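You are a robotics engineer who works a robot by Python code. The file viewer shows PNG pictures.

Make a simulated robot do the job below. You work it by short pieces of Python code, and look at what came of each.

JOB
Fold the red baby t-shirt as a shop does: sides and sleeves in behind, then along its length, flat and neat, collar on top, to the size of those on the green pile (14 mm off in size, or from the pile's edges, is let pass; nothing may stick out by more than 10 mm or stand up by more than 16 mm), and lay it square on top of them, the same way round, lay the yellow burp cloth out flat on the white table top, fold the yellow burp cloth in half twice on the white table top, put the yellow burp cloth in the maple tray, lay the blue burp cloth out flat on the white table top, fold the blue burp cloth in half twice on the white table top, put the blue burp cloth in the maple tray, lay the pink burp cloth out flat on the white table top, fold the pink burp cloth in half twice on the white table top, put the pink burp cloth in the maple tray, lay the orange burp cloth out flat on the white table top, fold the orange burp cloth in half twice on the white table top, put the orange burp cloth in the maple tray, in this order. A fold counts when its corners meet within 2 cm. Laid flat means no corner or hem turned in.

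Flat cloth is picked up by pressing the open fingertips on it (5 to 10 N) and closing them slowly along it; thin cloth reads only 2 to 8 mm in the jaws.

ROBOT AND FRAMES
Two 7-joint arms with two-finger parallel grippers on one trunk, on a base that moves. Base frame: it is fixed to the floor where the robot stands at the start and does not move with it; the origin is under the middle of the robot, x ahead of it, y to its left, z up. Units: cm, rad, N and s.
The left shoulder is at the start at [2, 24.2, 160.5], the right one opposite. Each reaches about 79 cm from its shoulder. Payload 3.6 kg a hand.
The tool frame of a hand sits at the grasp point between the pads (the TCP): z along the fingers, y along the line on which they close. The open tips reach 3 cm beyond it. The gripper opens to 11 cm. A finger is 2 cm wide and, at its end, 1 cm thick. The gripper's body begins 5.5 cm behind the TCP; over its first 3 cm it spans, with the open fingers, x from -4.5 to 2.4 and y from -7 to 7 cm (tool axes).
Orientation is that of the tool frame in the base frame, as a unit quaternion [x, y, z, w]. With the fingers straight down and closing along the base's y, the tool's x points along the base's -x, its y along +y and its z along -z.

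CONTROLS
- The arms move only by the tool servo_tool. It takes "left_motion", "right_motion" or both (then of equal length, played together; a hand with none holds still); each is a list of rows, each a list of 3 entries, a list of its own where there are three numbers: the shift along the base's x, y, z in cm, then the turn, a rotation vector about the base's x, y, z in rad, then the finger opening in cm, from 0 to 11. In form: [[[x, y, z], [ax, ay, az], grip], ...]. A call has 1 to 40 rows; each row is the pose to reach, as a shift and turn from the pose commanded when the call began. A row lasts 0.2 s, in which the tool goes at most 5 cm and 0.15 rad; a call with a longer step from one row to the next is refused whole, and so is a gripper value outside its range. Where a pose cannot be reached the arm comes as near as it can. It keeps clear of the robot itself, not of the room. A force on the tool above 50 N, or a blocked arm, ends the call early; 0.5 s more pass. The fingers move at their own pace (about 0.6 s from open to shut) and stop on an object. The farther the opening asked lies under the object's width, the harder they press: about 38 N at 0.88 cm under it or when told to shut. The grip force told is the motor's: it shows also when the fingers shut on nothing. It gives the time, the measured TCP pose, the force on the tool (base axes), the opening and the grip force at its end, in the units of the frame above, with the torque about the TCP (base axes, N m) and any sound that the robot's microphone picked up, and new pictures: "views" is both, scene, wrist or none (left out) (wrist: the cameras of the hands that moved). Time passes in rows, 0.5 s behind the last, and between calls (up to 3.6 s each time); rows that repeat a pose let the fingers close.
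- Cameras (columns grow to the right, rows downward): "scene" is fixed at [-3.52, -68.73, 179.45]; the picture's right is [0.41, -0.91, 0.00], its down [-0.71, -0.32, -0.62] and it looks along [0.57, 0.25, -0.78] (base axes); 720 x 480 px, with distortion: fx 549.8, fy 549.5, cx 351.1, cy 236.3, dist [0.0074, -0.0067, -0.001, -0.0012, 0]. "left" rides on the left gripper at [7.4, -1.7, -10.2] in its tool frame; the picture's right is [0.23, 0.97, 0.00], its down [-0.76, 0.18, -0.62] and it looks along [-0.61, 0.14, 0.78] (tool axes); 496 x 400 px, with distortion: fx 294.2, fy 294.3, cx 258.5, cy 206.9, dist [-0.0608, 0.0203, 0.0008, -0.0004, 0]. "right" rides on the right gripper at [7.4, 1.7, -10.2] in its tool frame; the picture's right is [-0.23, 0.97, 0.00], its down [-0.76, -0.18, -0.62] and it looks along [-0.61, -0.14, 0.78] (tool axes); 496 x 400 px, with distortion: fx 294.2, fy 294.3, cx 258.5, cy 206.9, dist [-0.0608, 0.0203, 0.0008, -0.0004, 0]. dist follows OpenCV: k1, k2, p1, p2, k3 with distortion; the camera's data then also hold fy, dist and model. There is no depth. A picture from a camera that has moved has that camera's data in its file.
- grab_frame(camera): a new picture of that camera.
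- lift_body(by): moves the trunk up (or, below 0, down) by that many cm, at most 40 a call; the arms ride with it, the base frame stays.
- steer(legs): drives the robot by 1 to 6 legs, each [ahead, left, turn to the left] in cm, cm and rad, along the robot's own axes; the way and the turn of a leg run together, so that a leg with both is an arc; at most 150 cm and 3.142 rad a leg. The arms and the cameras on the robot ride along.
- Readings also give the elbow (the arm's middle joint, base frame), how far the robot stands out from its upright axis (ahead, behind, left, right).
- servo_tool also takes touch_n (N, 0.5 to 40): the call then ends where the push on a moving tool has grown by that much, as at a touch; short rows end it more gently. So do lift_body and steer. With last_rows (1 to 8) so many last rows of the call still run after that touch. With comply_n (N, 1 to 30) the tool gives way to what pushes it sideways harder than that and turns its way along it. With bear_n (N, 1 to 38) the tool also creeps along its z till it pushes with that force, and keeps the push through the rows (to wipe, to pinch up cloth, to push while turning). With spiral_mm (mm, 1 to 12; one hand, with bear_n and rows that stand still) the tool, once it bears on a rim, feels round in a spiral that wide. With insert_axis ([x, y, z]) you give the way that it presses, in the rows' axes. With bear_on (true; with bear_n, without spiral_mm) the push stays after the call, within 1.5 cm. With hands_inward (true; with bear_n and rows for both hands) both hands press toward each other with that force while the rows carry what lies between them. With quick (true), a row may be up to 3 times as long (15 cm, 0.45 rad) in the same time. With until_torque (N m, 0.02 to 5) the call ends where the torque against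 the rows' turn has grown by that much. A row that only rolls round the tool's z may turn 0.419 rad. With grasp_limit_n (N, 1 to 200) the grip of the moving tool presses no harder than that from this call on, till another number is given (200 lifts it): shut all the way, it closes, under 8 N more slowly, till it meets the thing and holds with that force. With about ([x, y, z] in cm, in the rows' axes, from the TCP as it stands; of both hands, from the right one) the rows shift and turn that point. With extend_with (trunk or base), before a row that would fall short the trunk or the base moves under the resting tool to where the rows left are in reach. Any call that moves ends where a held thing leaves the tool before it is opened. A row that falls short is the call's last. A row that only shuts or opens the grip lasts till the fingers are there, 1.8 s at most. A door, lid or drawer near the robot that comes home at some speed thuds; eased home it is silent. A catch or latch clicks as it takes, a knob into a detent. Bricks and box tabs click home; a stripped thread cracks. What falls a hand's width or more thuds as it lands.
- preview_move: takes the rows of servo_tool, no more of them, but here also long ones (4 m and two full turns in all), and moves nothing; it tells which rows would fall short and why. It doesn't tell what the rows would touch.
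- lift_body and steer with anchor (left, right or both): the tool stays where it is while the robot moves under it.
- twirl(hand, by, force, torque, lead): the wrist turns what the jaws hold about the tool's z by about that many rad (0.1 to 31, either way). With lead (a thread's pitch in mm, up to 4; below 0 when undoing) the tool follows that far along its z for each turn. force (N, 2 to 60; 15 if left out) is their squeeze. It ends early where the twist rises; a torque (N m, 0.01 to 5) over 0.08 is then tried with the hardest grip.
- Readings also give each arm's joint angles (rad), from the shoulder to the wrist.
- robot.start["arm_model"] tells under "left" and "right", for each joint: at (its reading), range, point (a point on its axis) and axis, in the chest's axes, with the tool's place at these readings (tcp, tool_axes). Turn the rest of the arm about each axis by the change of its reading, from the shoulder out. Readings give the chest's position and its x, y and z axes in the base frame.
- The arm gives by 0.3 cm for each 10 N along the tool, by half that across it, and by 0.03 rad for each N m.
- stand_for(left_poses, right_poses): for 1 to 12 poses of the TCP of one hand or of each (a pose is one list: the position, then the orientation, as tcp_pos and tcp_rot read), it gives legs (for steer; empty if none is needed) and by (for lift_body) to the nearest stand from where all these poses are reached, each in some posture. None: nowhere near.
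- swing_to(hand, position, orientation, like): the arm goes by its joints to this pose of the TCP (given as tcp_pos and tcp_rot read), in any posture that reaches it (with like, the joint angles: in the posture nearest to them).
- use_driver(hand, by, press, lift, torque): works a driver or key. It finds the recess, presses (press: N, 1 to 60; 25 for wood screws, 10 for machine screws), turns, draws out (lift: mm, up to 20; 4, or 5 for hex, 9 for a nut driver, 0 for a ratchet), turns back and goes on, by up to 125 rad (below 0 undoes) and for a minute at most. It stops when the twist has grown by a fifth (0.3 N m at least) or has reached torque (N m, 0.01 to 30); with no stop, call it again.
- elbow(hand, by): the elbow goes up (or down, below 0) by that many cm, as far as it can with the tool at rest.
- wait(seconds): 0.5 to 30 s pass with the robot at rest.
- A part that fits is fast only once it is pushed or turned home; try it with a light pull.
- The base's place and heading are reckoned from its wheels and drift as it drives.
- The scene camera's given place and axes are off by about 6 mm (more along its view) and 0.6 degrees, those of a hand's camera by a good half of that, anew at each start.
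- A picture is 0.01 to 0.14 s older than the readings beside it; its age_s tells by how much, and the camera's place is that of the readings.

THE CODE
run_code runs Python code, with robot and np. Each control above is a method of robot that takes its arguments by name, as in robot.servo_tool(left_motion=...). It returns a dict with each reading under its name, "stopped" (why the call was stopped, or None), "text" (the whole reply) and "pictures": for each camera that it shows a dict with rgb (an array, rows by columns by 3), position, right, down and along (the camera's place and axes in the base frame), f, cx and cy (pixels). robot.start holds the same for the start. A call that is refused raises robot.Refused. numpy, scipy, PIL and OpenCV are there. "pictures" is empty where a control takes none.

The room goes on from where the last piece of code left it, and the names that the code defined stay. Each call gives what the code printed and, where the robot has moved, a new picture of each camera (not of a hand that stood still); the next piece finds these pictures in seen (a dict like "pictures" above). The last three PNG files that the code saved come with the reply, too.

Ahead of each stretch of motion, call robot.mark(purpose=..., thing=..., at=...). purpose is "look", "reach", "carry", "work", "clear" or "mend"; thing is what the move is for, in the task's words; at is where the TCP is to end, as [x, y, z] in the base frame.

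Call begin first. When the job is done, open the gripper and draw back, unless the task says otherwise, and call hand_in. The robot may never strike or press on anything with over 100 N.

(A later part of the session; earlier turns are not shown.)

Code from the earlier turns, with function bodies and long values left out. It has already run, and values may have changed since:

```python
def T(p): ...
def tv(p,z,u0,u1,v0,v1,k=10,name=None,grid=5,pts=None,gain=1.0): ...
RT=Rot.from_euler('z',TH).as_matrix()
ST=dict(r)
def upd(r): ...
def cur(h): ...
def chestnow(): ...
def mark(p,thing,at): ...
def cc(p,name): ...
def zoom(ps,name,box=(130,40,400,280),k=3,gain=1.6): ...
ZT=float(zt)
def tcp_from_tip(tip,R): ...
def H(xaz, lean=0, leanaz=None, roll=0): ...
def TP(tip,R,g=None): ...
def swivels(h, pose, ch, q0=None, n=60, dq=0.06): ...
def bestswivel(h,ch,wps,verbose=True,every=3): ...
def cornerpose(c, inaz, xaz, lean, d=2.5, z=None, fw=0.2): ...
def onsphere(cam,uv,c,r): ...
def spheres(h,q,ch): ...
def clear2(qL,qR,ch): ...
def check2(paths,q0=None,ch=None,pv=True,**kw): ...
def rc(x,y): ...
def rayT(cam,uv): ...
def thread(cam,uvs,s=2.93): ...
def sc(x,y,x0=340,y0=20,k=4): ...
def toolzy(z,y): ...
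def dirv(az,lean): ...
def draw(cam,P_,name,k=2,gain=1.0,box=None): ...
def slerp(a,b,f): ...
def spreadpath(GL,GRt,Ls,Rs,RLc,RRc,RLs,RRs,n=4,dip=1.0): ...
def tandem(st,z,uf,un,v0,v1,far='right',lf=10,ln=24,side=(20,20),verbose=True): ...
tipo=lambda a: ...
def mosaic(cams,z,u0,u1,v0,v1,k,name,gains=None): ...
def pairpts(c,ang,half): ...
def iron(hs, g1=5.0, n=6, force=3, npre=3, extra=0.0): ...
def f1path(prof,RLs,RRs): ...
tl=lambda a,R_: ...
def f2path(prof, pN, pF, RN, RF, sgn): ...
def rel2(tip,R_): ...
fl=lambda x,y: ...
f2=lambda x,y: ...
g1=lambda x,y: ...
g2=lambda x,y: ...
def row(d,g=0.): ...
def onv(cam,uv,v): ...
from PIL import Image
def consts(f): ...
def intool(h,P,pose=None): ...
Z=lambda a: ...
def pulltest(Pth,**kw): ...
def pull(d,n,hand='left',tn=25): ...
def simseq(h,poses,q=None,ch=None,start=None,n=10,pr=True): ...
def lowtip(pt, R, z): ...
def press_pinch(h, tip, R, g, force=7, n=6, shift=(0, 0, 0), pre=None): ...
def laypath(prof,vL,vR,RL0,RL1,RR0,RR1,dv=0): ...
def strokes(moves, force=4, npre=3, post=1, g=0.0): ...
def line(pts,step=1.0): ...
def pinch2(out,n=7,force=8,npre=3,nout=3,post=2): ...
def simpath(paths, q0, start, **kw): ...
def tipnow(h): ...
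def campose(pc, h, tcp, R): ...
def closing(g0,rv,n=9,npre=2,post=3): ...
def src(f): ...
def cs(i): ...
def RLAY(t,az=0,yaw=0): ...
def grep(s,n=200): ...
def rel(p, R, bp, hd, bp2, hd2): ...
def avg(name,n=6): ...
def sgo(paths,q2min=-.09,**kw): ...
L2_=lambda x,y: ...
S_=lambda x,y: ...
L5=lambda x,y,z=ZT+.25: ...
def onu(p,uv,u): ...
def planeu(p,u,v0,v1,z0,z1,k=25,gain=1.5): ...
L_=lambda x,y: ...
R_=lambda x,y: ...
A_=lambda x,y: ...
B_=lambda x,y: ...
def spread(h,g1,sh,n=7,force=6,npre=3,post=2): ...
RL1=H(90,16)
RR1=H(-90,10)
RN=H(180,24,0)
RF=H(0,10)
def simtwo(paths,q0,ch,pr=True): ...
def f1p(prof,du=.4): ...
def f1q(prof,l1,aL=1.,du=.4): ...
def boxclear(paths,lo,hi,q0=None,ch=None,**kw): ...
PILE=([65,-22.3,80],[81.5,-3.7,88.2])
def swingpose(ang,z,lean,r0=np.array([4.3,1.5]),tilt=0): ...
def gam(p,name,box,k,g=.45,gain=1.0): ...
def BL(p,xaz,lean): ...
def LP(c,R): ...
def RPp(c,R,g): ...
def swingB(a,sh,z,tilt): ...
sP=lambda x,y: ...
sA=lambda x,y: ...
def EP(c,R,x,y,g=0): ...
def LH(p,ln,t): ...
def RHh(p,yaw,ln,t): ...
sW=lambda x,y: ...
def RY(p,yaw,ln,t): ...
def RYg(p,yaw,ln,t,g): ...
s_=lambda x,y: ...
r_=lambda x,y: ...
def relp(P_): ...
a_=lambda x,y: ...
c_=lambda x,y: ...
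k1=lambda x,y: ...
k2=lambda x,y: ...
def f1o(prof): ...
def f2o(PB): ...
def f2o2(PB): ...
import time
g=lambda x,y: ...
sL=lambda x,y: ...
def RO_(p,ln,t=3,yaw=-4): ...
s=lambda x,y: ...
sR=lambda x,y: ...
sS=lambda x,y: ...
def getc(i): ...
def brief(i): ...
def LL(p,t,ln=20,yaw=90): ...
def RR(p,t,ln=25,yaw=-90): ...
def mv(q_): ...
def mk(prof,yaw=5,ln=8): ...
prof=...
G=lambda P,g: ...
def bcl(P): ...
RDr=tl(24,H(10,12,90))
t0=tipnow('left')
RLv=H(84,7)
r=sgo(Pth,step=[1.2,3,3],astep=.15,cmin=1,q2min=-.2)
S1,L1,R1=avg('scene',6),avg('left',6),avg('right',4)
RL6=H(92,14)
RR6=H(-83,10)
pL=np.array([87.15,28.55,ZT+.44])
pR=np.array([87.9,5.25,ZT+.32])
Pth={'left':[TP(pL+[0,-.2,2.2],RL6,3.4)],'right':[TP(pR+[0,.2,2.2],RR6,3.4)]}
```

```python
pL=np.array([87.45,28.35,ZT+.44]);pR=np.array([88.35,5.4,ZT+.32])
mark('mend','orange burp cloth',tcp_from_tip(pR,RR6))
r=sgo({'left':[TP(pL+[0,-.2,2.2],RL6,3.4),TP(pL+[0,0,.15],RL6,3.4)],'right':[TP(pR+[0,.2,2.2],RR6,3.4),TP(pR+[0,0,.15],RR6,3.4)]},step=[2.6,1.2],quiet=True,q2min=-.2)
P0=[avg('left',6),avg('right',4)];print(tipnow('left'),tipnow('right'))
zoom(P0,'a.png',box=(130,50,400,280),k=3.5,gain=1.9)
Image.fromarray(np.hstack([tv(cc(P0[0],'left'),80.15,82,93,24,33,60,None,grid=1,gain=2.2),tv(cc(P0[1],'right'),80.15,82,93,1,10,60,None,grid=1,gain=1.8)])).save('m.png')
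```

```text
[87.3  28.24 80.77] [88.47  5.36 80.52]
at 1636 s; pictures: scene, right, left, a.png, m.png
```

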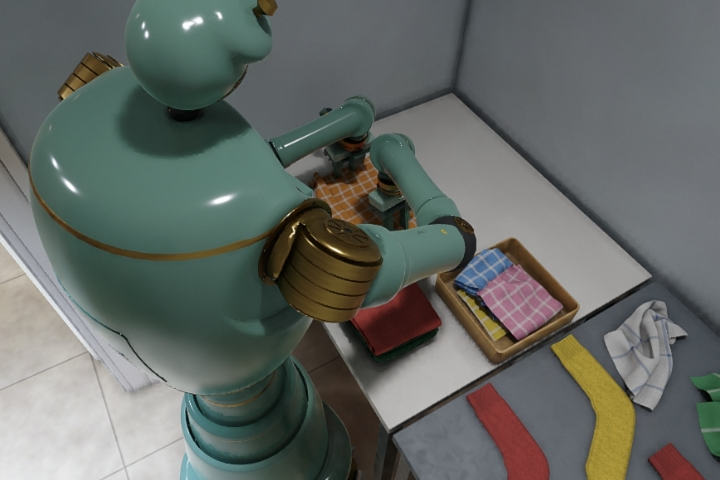

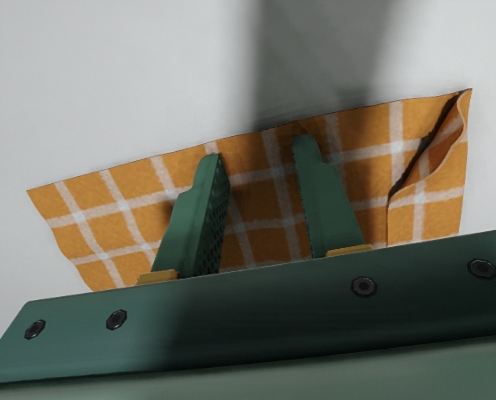

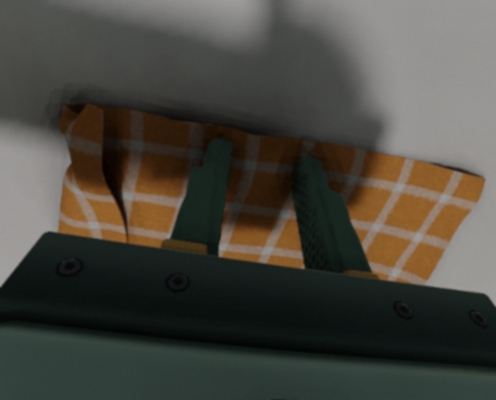

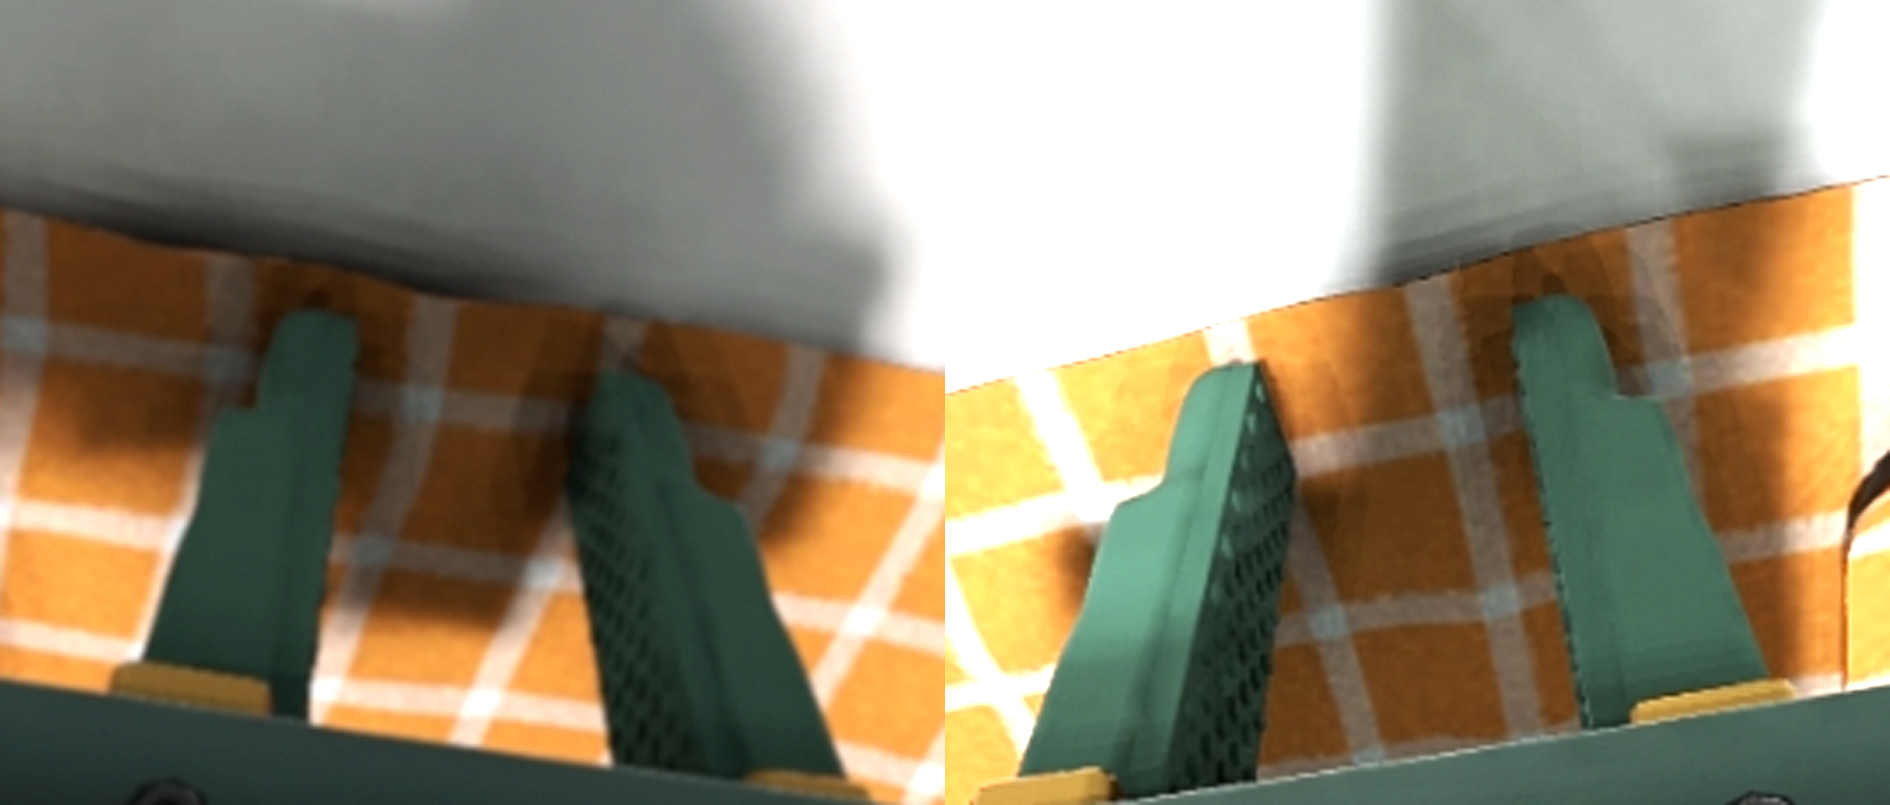

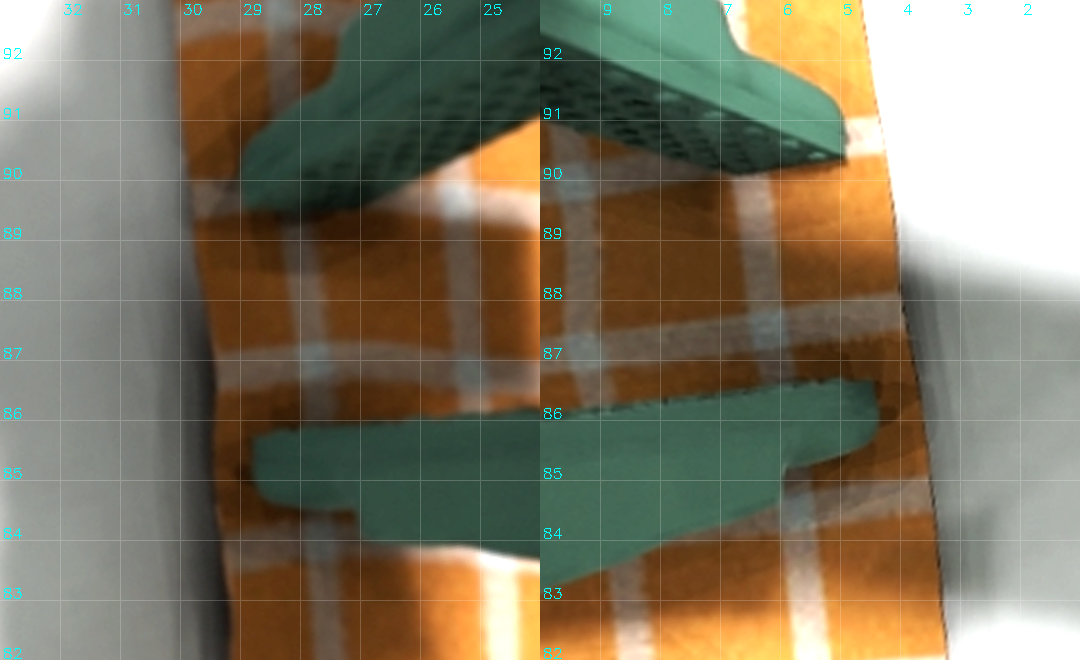

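```python
r=pinch2({'left':[0,.6,0],'right':[.06,-.6,0]})
pL=tipnow('left');pR=tipnow('right');SEP=np.linalg.norm((pL-pR)[:2])-.05;c0=(pL+pR)/2;y0=-np.degrees(np.arctan2(pL[0]-pR[0],pL[1]-pR[1]));print(SEP,c0,y0)
profA=[(c0[0],c0[1],80.9,0,y0),(c0[0]+.2,c0[1],84.5,3,y0),(89.3,16.6,89,9,1),(91,16.3,93,14,0),(92.5,16,96,17,-1)]
Pth=f1o(profA);q=check2(Pth,pv=False)
r=sgo(Pth,step=[.5,2,2.8,2.8,2.5],q2min=-.2)
S1,L1,R1=avg('scene',6),avg('left',6),avg('right',4);zoom([L1,R1],'a.png',box=(0,0,496,300),k=2,gain=1.7);zoom([S1],'b.png',box=(330,100,480,250),k=6.5,gain=1.8)
```

```text
t=1639.8 stopped: None
  > stops so far: 4, the hardest at 51 N
  left [87.48 28.14 83.24] z [-0.    0.24 -0.97] F [-0.61 -0.7   8.3 ] op 0.22 37.9 elb [58.87 25.42 99.63] q [ 0.6  -0.04 -0.37  1.25  0.67 -2.19 -0.74]
  right [88.29  5.23 83.26] z [ 0.02 -0.16 -0.99] F [-0.33  1.12  6.4 ] op 0.16 38.1 elb [ 80.35 -19.14 107.04] q [ 1.02  0.17 -1.39  1.28  1.54 -1.96  0.33]
24.096189954507384 [87.91 16.8  80.31] 2.0691335493165637
  left q_end [ 0.69 -0.13 -0.28  1.59  0.7  -2.44 -0.7 ] elb [ 61.4  23.2 101.8] | arm max v 35.5, elbow min z 99.5, q2min -0.13 q4min 1.24 q6 -2.44..-2.19 err 0.0
  right q_end [ 1.32  0.27 -1.43  1.64  1.81 -2.31  0.9 ] elb [ 84.9 -21.  115.8] | arm max v 13.4, elbow min z 107.5, q2min 0.17 q4min 1.27 q6 -2.31..-1.96 err 0.0
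  clearance 4.6 (11, 11) row 5
t=1642.3 stopped: None
  > stops so far: 4, the hardest at 51 N
  left [91.91 27.26 98.52] z [ 0.28  0.27 -0.92] F [-0.02 -0.14 -0.3 ] op 0.22 38.1 elb [ 61.41  22.78 101.59] q [ 0.68 -0.14 -0.27  1.59  0.67 -2.43 -0.71]
  right [91.56  4.4  98.34] z [ 0.28 -0.19 -0.94] F [0.33 0.74 0.5 ] op 0.16 38.0 elb [ 84.88 -20.88 115.92] q [ 1.34  0.27 -1.46  1.64  1.81 -2.29  0.9 ]
at 1644 s; pictures: scene, right, left, a.png, b.png
```

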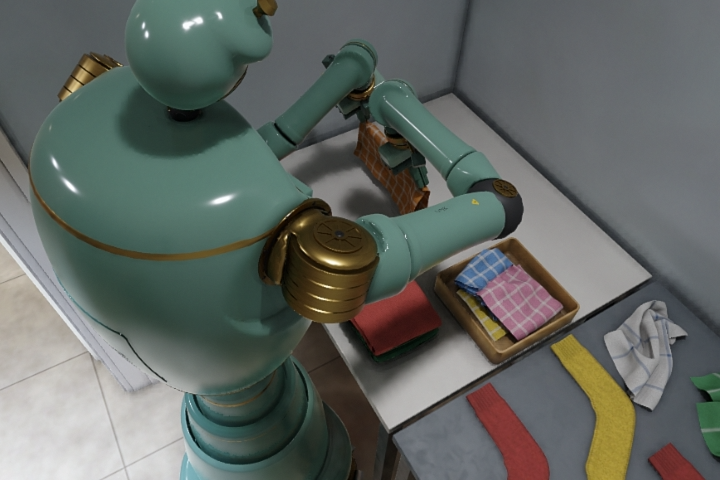

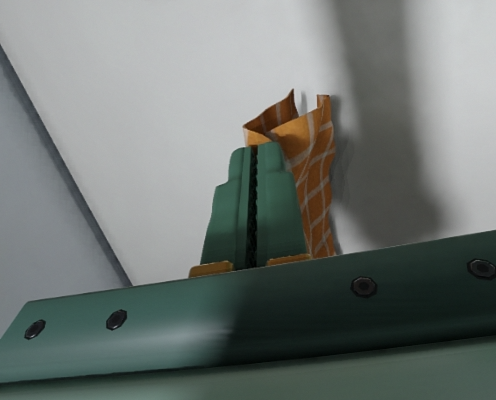

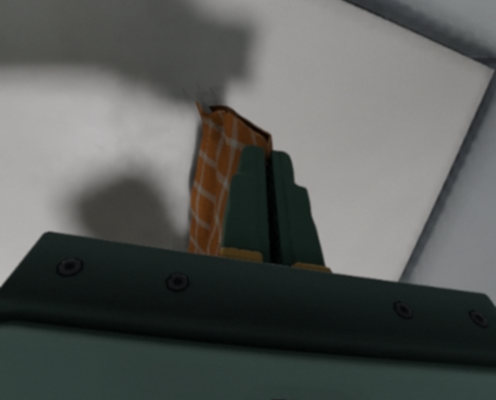

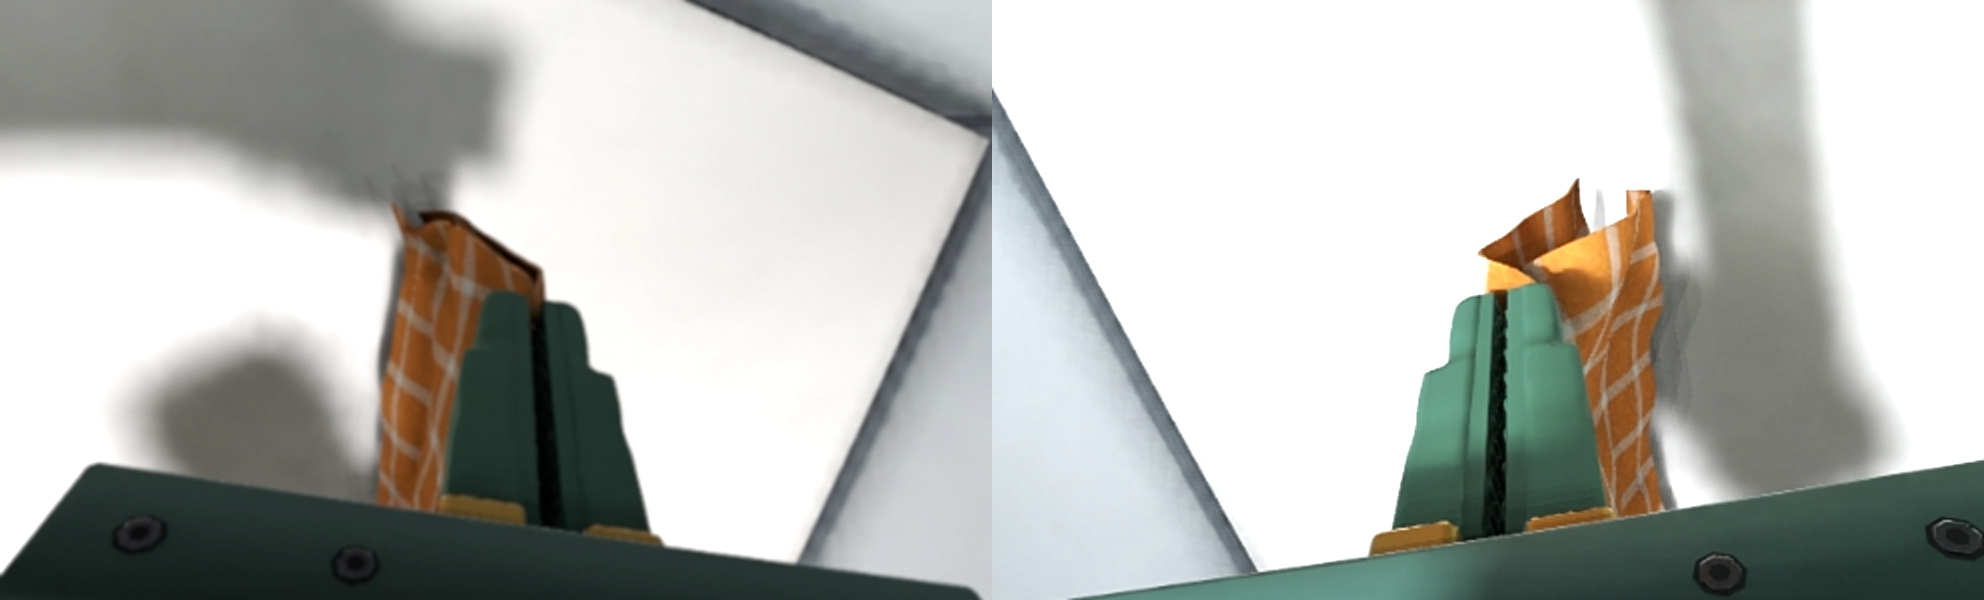

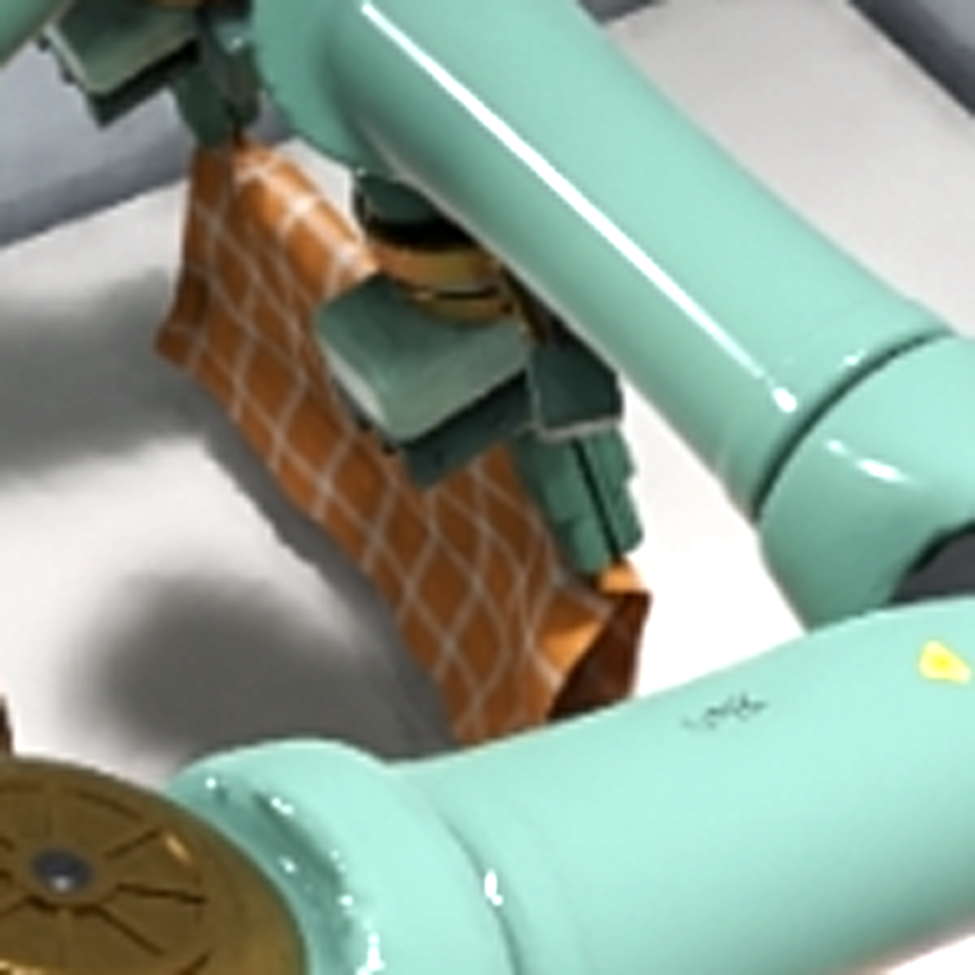

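```python
profB=[(94,16,95,22,-1),(92,16,93.3,25,-1),(88.5,16,92,27,-1),(84.5,16,88.7,28,-1),(80.5,16,85,28,-1),(77.9,16,82.5,28,-1),(76.6,16,81.3,28,-1)]
Pth=f1o(profB);check2(Pth,pv=False);print(boxclear(Pth,*PILE))
r=sgo(Pth,step=[2,1.6,1.8,2.8,3,2.4,1.5],vmax=41.3,q2min=-.2)
S0,L0,R0=avg('scene',4),avg('left',8),avg('right',5)
zoom([L0,R0],'a.png',box=(0,0,496,300),k=2,gain=1.6)
mosaic([cc(S0,'scene'),cc(L0,'left'),cc(R0,'right')],ZT+.6,70,96,-2,34,18,'m.png',gains=[1.3,1.6,1.3])
```

```text
left q_end [ 0.06  0.31 -0.52  2.05  0.43 -1.82 -0.68] elb [40.2 30.4 95.3] | arm max v 36.4, elbow min z 95.1, q2min -0.11 q4min 1.56 q6 -2.35..-1.82 err 0.0
  right q_end [ 1.03  0.1  -1.85  1.79  1.43 -2.33  1.46] elb [ 79.2 -17.2 106.5] | arm max v 12.8, elbow min z 106.5, q2min 0.10 q4min 1.62 q6 -2.35..-2.26 err 0.0
  clearance 4.5 (11, 11) row 0
{'left': (23.8, 8, 11), 'right': (3.6, 8, 24)}
t=1647.2 stopped: None
  > stops so far: 4, the hardest at 51 N
  left [75.51 27.22 84.2 ] z [ 0.42  0.27 -0.87] F [-0.7  -0.39 -0.2 ] op 0.22 37.3 elb [40.23 30.43 95.64] q [ 0.05  0.32 -0.51  2.06  0.44 -1.82 -0.68]
  right [74.75  4.43 84.03] z [ 0.46 -0.18 -0.87] F [0.31 1.1  0.9 ] op 0.16 38.1 elb [ 79.2  -17.23 106.2 ] q [ 1.03  0.11 -1.84  1.8   1.43 -2.34  1.46]
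at 1647 s; pictures: scene, right, left, a.png, m.png
```

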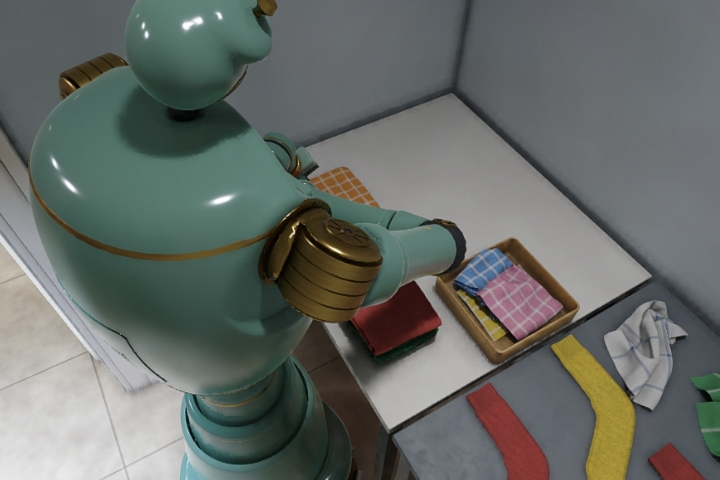

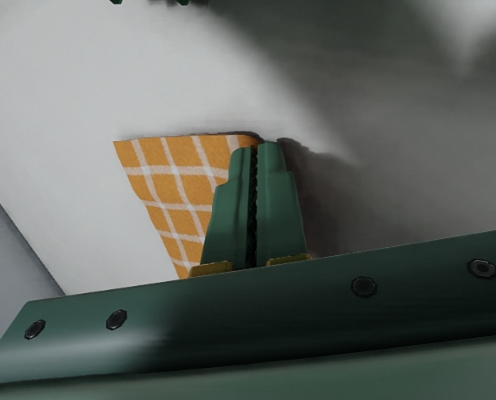

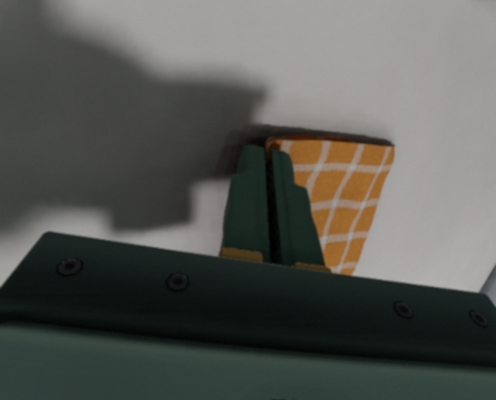

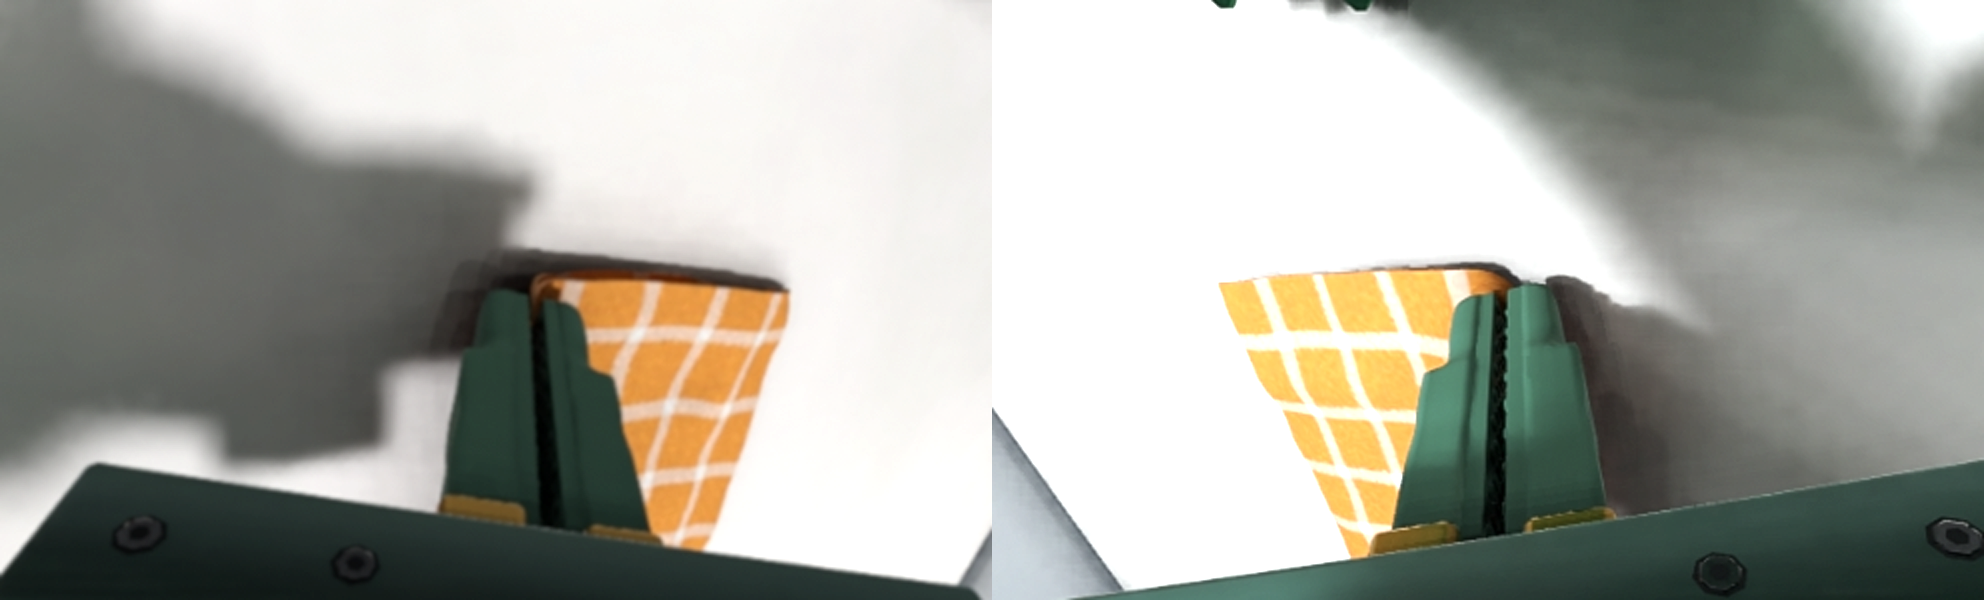

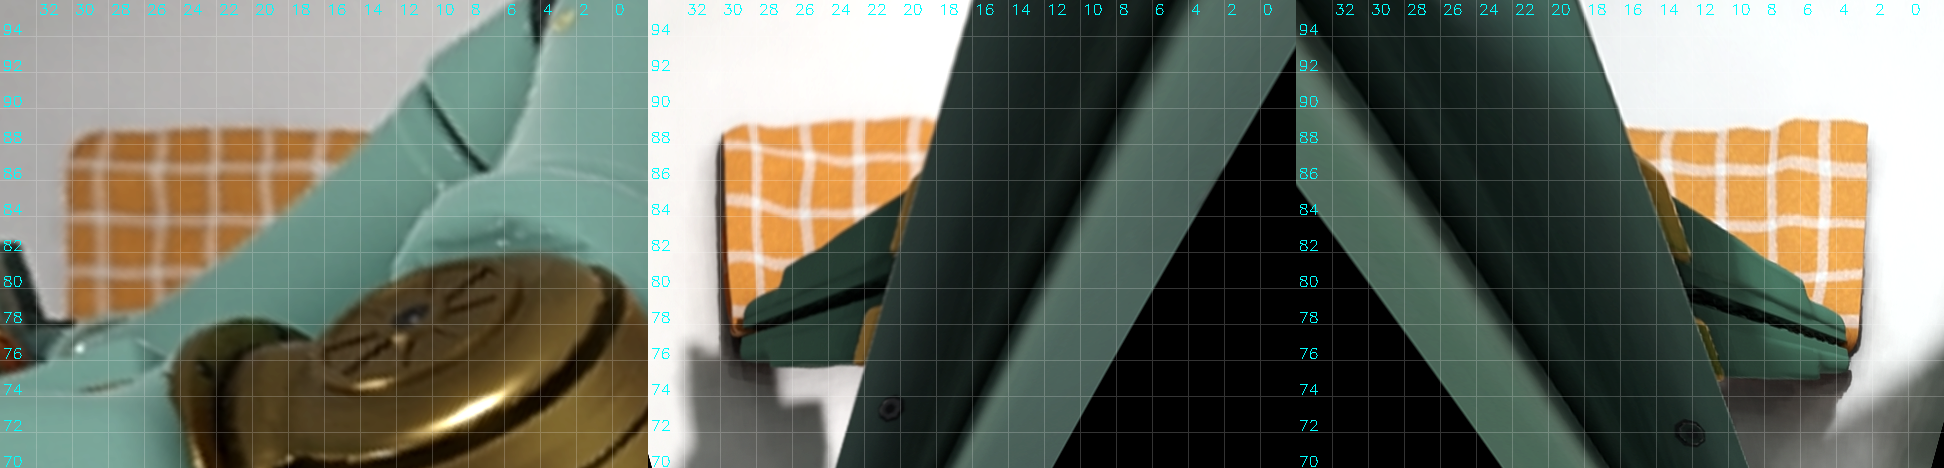

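```python
L0,R0,S0=avg('left',30),avg('right',16),avg('scene',16)
gam(L0,'a.png',(300,115,410,190),11,g=.45,gain=1.2);gam(R0,'b.png',(100,115,230,200),9,g=.6);zoom([S0],'c.png',box=(305,150,385,210),k=13,gain=1.8)
```

```text
at 1647 s; pictures: a.png, b.png, c.png
```

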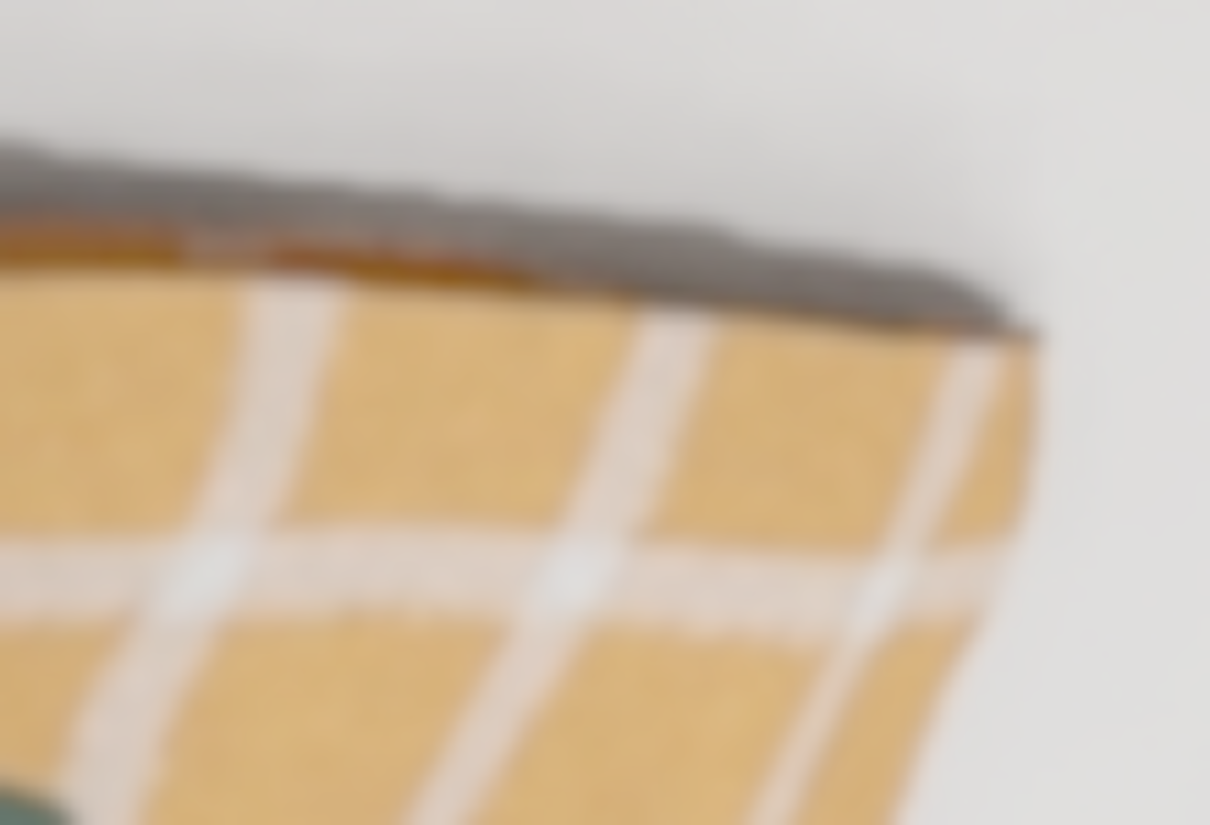

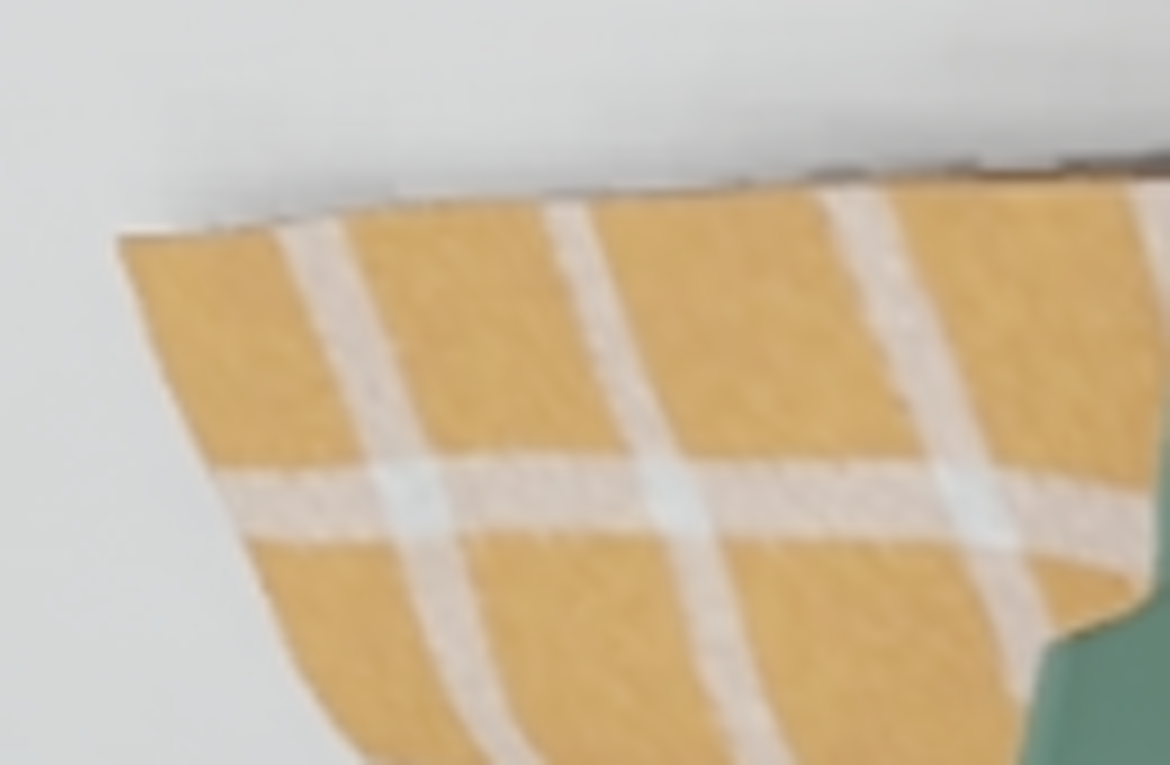

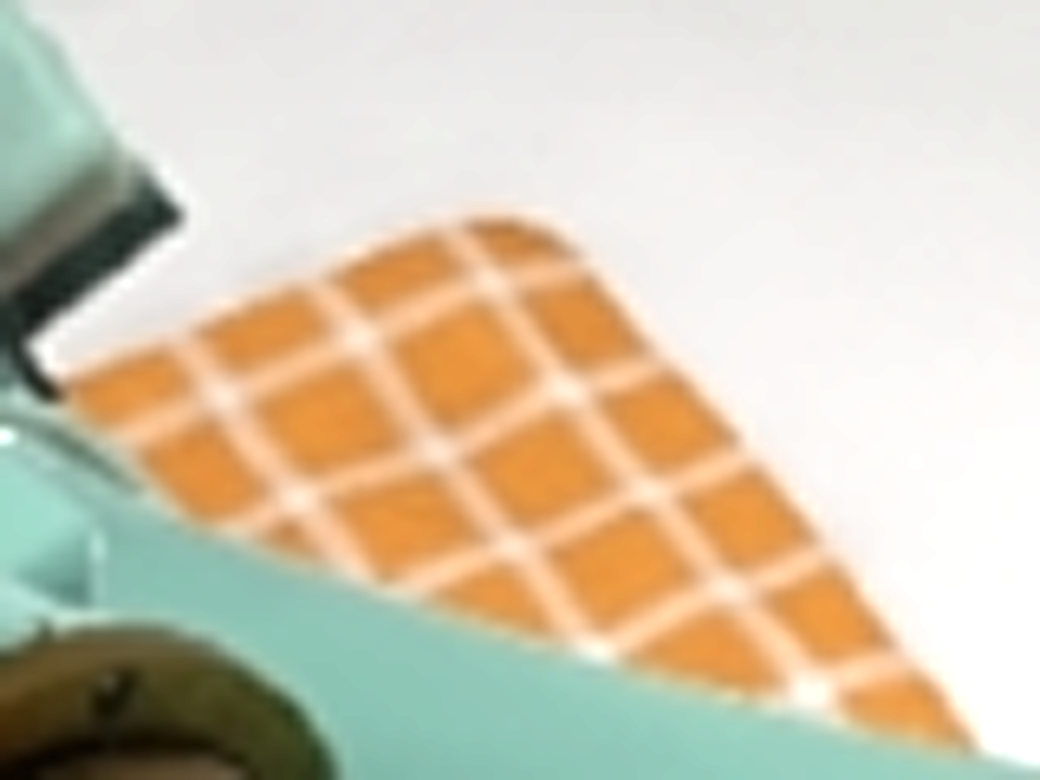

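```python
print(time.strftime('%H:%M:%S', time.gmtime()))
tl_,tr_=tipnow('left'),tipnow('right');RL0=cur('left')[1];RR0=cur('right')[1]
pN=np.array([77.3,16.1,ZT+.85]);pF=np.array([86.8,16.0,ZT+.55])
Pth={'left':[TP(tl_+[-.6,0,.25],RL0,1.8),TP(tl_+[-1.2,-.8,3],RL0,2.2),TP([76,22.5,87.5],slerp(RL0,RN,.5),3.6)],
     'right':[TP(tr_+[-.6,0,.25],RR0,1.8),TP(tr_+[-1.0,.3,3],RR0,2.2),TP([82,6,88],slerp(RR0,RF,.5),3.6)]}
q=check2(Pth,pv=False,step=[1,3,4])
mark('clear','orange burp cloth',Pth['right'][-1][0])
r=sgo(Pth,step=[1,3,4],vmax=41.0,q2min=-.15)
r=upd(robot.elbow(hand='left',by=3.0));print(T(r['left_elbow']).round(1),r['left_joint angles'],r['stopped'])
Pth={'left':[TP(pN+[-.8,1.5,6],RN,5.5)],'right':[TP(pF+[0,0,6],RF,5.5)]}
q=check2(Pth,pv=False)
prof=[(82.05,16.05,ZT+.55,0,0),(83,11,88,0,6),(85,2,94.5,0,22),(85,7,89.7,0,18),(85,13,81.4,0,8)]
o=simtwo(f2path(prof,pN,pF,RN,RF,1),q,chestnow())
```

```text
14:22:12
  left q_end [-0.03 -0.18 -0.28  2.21  0.42 -2.15 -0.21] elb [42.3 15.8 94.9] | arm max v 36.5, elbow min z 94.2, q2min -0.18 q4min 2.06 q6 -2.16..-1.83 err 0.0
  right q_end [ 1.09  0.26 -1.57  1.9   1.44 -2.19  0.32] elb [ 81.7 -21.3 108.9] | arm max v 13.9, elbow min z 106.3, q2min 0.08 q4min 1.80 q6 -2.47..-2.19 err 0.0
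  clearance 3.2 (11, 11) row 6
Traceback (most recent call last):
  File "code803", line 8, in <module>
    r=sgo(Pth,step=[1,3,4],vmax=41.0,q2min=-.15)
  File "code463", line 7, in sgo
    if Q[:,1].min()<min(q2min,q[1]-.01): raise RuntimeError('not moved: left q2 %.2f'%Q[:,1].min())
                                         ^^^^^^^^^^^^^^^^^^^^^^^^^^^^^^^^^^^^^^^^^^^^^^^^^^^^^^^^^^
RuntimeError: not moved: left q2 -0.18
at 1647 s; pictures: none, as the robot has not moved
```

```python
Pth['left'][2]=TP([76,22.5,87.5],slerp(RL0,RN,.35),3.6)
q=check2(Pth,pv=False,step=[1,3,4])
r=sgo(Pth,step=[1,3,4],vmax=41.0,q2min=-.15)
ch=chestnow();Pn=cur('left')
Pth={'left':[TP(pN+[-.8,1.5,6],RN,5.5)],'right':[TP(pF+[0,0,6],RF,5.5)]}
prof=[(82.05,16.05,ZT+.55,0,0),(83,11,88,0,6),(85,2,94.5,0,22),(85,7,89.7,0,18),(85,13,81.4,0,8)]
FP=f2path(prof,pN,pF,RN,RF,1)
print(np.array(ST['left_joint angles']),T(ST['left_elbow']))
for q_ in swivels('left',Pn,ch,q0=np.array(ST['left_joint angles']))[::2]:
    sp=spheres('left',q_,ch)
    if -.1<q_[1] and mv(q_)<42 and sp[4,2]<110:
        Q=simseq('left',Pth['left']+FP['left'],q=q_,ch=ch,pr=False)
        print(q_.round(2),sp[4,:3].round(1),[round(mv(x)) for x in Q],[round(float(x[1]),2) for x in Q])
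simseq('right',Pth['right']+FP['right']);
S0,L0,R0=avg('scene',4),avg('left',8),avg('right',5)
mosaic([cc(S0,'scene'),cc(L0,'left'),cc(R0,'right')],ZT+.6,70,96,-2,34,18,'m.png',gains=[1.3,1.6,1.3])
```

```text
left q_end [-0.01 -0.1  -0.36  2.21  0.43 -2.16 -0.32] elb [41.9 18.2 94.5] | arm max v 36.5, elbow min z 94.2, q2min -0.10 q4min 2.06 q6 -2.17..-1.83 err 0.0
  right q_end [ 1.09  0.26 -1.57  1.9   1.44 -2.19  0.32] elb [ 81.7 -21.3 108.9] | arm max v 13.9, elbow min z 106.3, q2min 0.08 q4min 1.80 q6 -2.47..-2.19 err 0.0
  clearance 2.8 (11, 11) row 6
t=1650.3 stopped: None
  > stops so far: 4, the hardest at 51 N
  left [74.93 22.14 90.15] z [ 0.37  0.18 -0.91] F [-0.62 -0.34  0.3 ] op 3.63 0.0 elb [41.96 19.87 94.3 ] q [ 0.   -0.05 -0.38  2.2   0.48 -2.19 -0.26]
  right [81.16  6.02 90.73] z [ 0.36 -0.02 -0.93] F [ 0.02 -0.36  0.3 ] op 3.56 0.0 elb [ 81.95 -21.55 109.49] q [ 1.11  0.26 -1.58  1.9   1.44 -2.16  0.3 ]
[ 0.   -0.05 -0.38  2.2   0.48 -2.19 -0.26] [41.96 19.87 94.3 ]
[ 0.26  0.37 -0.72  2.2   0.89 -2.29  0.34] [45.4 33.4 96.6] [30, 32, 27, 25, 27, 29] [0.08, 0.16, -0.07, -0.34, -0.17, 0.04]
[ 0.18  0.27 -0.62  2.2   0.8  -2.29  0.2 ] [44.1 30.  95.3] [27, 28, 26, 24, 26, 28] [-0.04, 0.05, -0.19, -0.4, -0.25, -0.02]
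[ 0.11  0.16 -0.53  2.2   0.69 -2.27  0.05] [43.2 26.5 94.6] [26, 27, 25, 24, 26, 28] [-0.17, -0.07, -0.3, -0.4, -0.25, -0.02]
[ 0.05  0.06 -0.45  2.2   0.59 -2.24 -0.11] [42.5 23.1 94.3] [25, 26, 24, 24, 26, 28] [-0.29, -0.18, -0.4, -0.4, -0.25, -0.02]
[ 0.01 -0.05 -0.38  2.2   0.48 -2.19 -0.26] [42.1 19.7 94.3] [25, 25, 24, 24, 26, 28] [-0.4, -0.3, -0.4, -0.4, -0.25, -0.02]
   r [86.3 16.  89.4] q [ 1.16 -0.02 -1.46  1.28  1.47 -1.86 -0.97] elb [ 80. -13. 111.] maxv 23.5 marg 0.38 q4min 1.28 err 0.0
   r [86.3 16.  83.4] q [ 1.07 -0.06 -1.5   1.12  1.32 -1.68 -1.1 ] elb [ 79. -12. 108.] maxv 23.5 marg 0.34 q4min 1.12 err 0.0
   r [87.2 11.3 90.9] q [ 1.2   0.09 -1.48  1.4   1.61 -2.02 -0.88] elb [ 82. -16. 112.] maxv 23.1 marg 0.36 q4min 1.15 err 0.0
   r [89.2  3.1 97.2] q [ 1.44  0.21 -1.63  1.54  2.08 -2.35 -0.66] elb [ 85. -19. 118.] maxv 18.9 marg 0.50 q4min 1.42 err 0.0
   r [89.2  7.9 92.5] q [ 1.28  0.07 -1.55  1.33  1.82 -2.24 -0.82] elb [ 83. -15. 114.] maxv 18.4 marg 0.47 q4min 1.33 err 0.0
   r [89.2 13.4 84.3] q [ 1.11 -0.07 -1.5   1.02  1.41 -1.81 -1.15] elb [ 79. -11. 110.] maxv 21.8 marg 0.33 q4min 1.02 err 0.0
at 1650 s; pictures: scene, right, left, m.png
```

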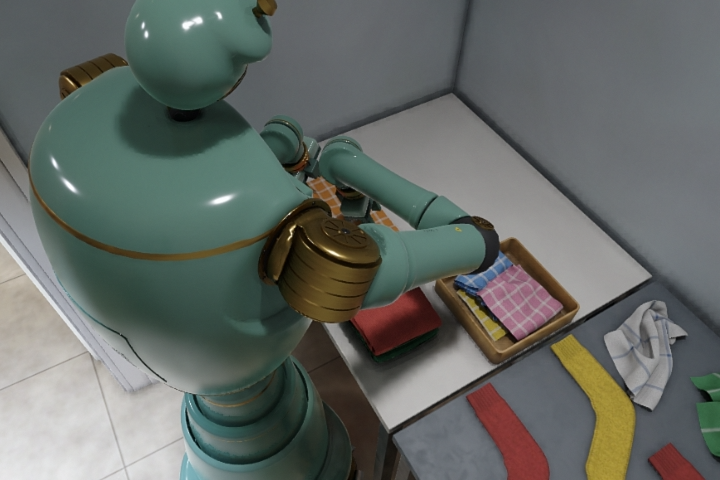

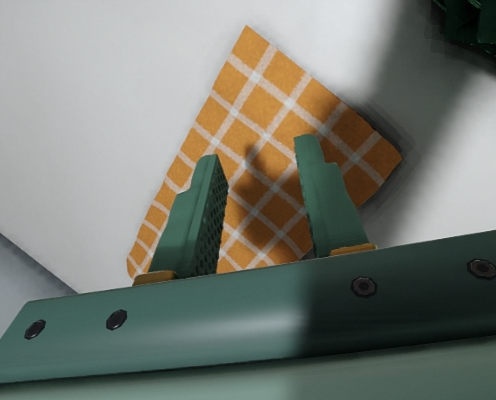

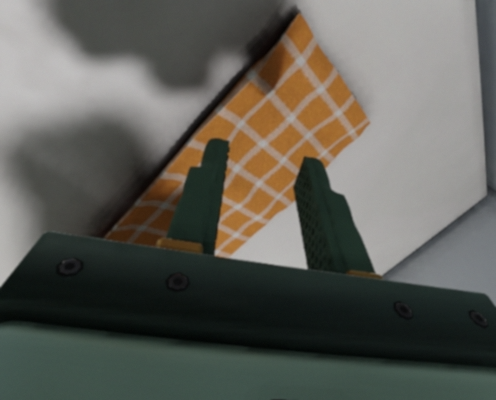

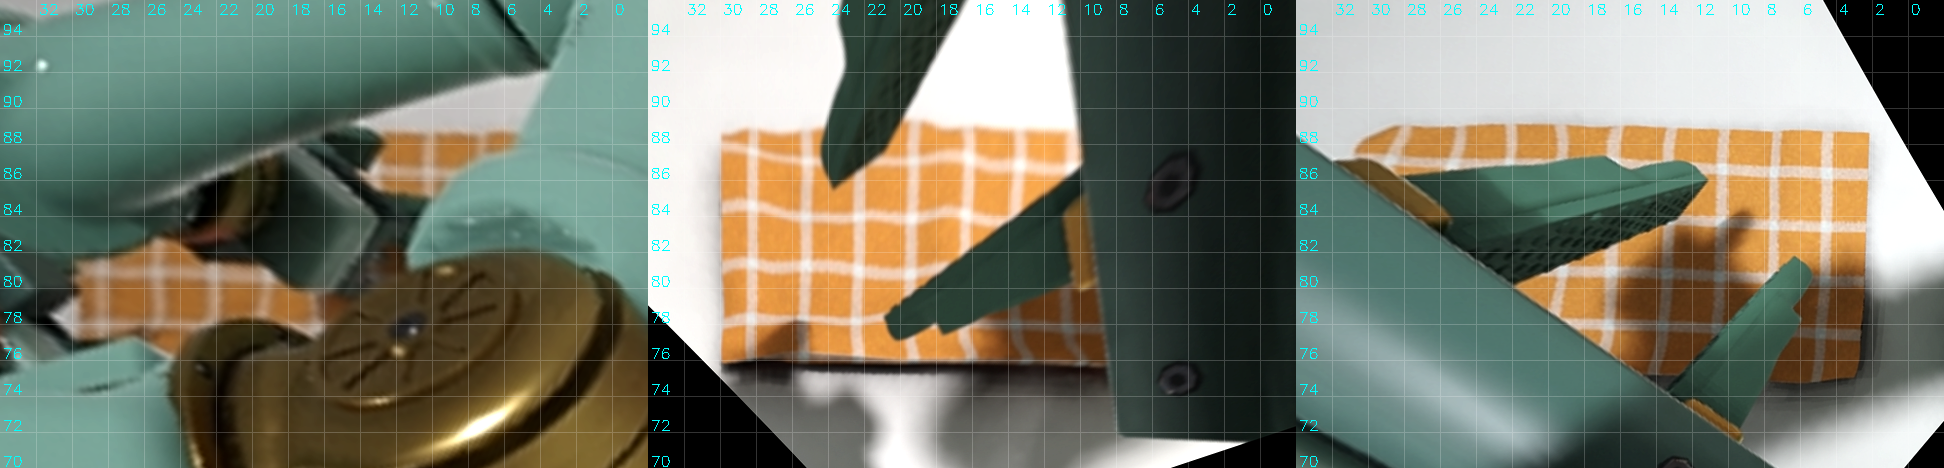

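```python
mark('mend','orange burp cloth',tcp_from_tip(pN,RN))
r=upd(robot.elbow(hand='left',by=2.0));print(T(r['left_elbow']).round(1),r['left_joint angles'],r['stopped'])
q=check2(Pth,pv=False,step=3)
r=sgo(Pth,step=3,cmin=1.5,quiet=True,q2min=-.15)
ch=chestnow();print(np.array(ST['left_joint angles']),T(ST['left_elbow']))
prof=[(82.05,16.05,ZT+.55,0,0),(83,12,88,0,6),(85,4,94.5,0,22),(85,9,89.7,0,18),(85,15,81.4,0,8)]
FP=f2path(prof,pN,pF,RN,RF,1)
for q_ in swivels('left',cur('left'),ch,q0=np.array(ST['left_joint angles']))[::2]:
    sp=spheres('left',q_,ch)
    if 0<q_[1] and mv(q_)<42 and sp[4,2]<115:
        Q=simseq('left',FP['left'],q=q_,ch=ch,pr=False)
        print(q_.round(2),sp[4,:3].round(1),[round(mv(x)) for x in Q],[round(float(x[1]),2) for x in Q])
S0,L0,R0=avg('scene',3),avg('left',8),avg('right',5)
zoom([L0,R0],'a.png',box=(0,0,496,300),k=2,gain=1.6)
mosaic([cc(L0,'left'),cc(R0,'right')],ZT+.6,72,92,0,32,30,'m.png',gains=[1.6,1.3])
```

```text
[44.4 31.4 95.7] [0.204, 0.309, -0.653, 2.206, 0.831, -2.293, 0.25] None
  left q_end [ 0.01  0.   -0.45  2.19  0.63 -2.11  0.84] elb [41.7 21.2 94.3] | arm max v 36.7, elbow min z 94.3, q2min 0.00 q4min 2.19 q6 -2.29..-2.11 err 0.0
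  right q_end [ 1.16 -0.02 -1.46  1.28  1.47 -1.85 -0.97] elb [ 80.5 -12.7 110.8] | arm max v 23.5, elbow min z 109.4, q2min -0.02 q4min 1.28 q6 -2.14..-1.85 err 0.0
  clearance 2.2 (17, 13) row 5
[ 0.01  0.01 -0.45  2.2   0.63 -2.11  0.84] [41.8  21.24 94.46]
[ 0.36  0.45 -0.87  2.2   0.93 -2.04  1.4 ] [47.  35.9 97.9] [41, 38, 33, 37, 40] [0.43, 0.3, 0.11, 0.25, 0.37]
[ 0.25  0.35 -0.74  2.2   0.87 -2.09  1.27] [45.2 32.6 96.2] [39, 35, 29, 33, 37] [0.36, 0.2, -0.01, 0.14, 0.28]
[ 0.15  0.24 -0.63  2.2   0.8  -2.12  1.14] [43.7 28.9 95. ] [36, 31, 27, 29, 34] [0.28, 0.09, -0.14, 0.02, 0.19]
[ 0.08  0.12 -0.53  2.2   0.72 -2.13  0.99] [42.5 25.  94.3] [33, 28, 26, 27, 30] [0.19, -0.02, -0.28, -0.11, 0.09]
[ 0.01  0.   -0.45  2.2   0.63 -2.11  0.84] [41.7 21.1 94.2] [29, 27, 25, 26, 28] [0.09, -0.13, -0.4, -0.23, -0.01]
at 1654 s; pictures: scene, right, left, a.png, m.png
```

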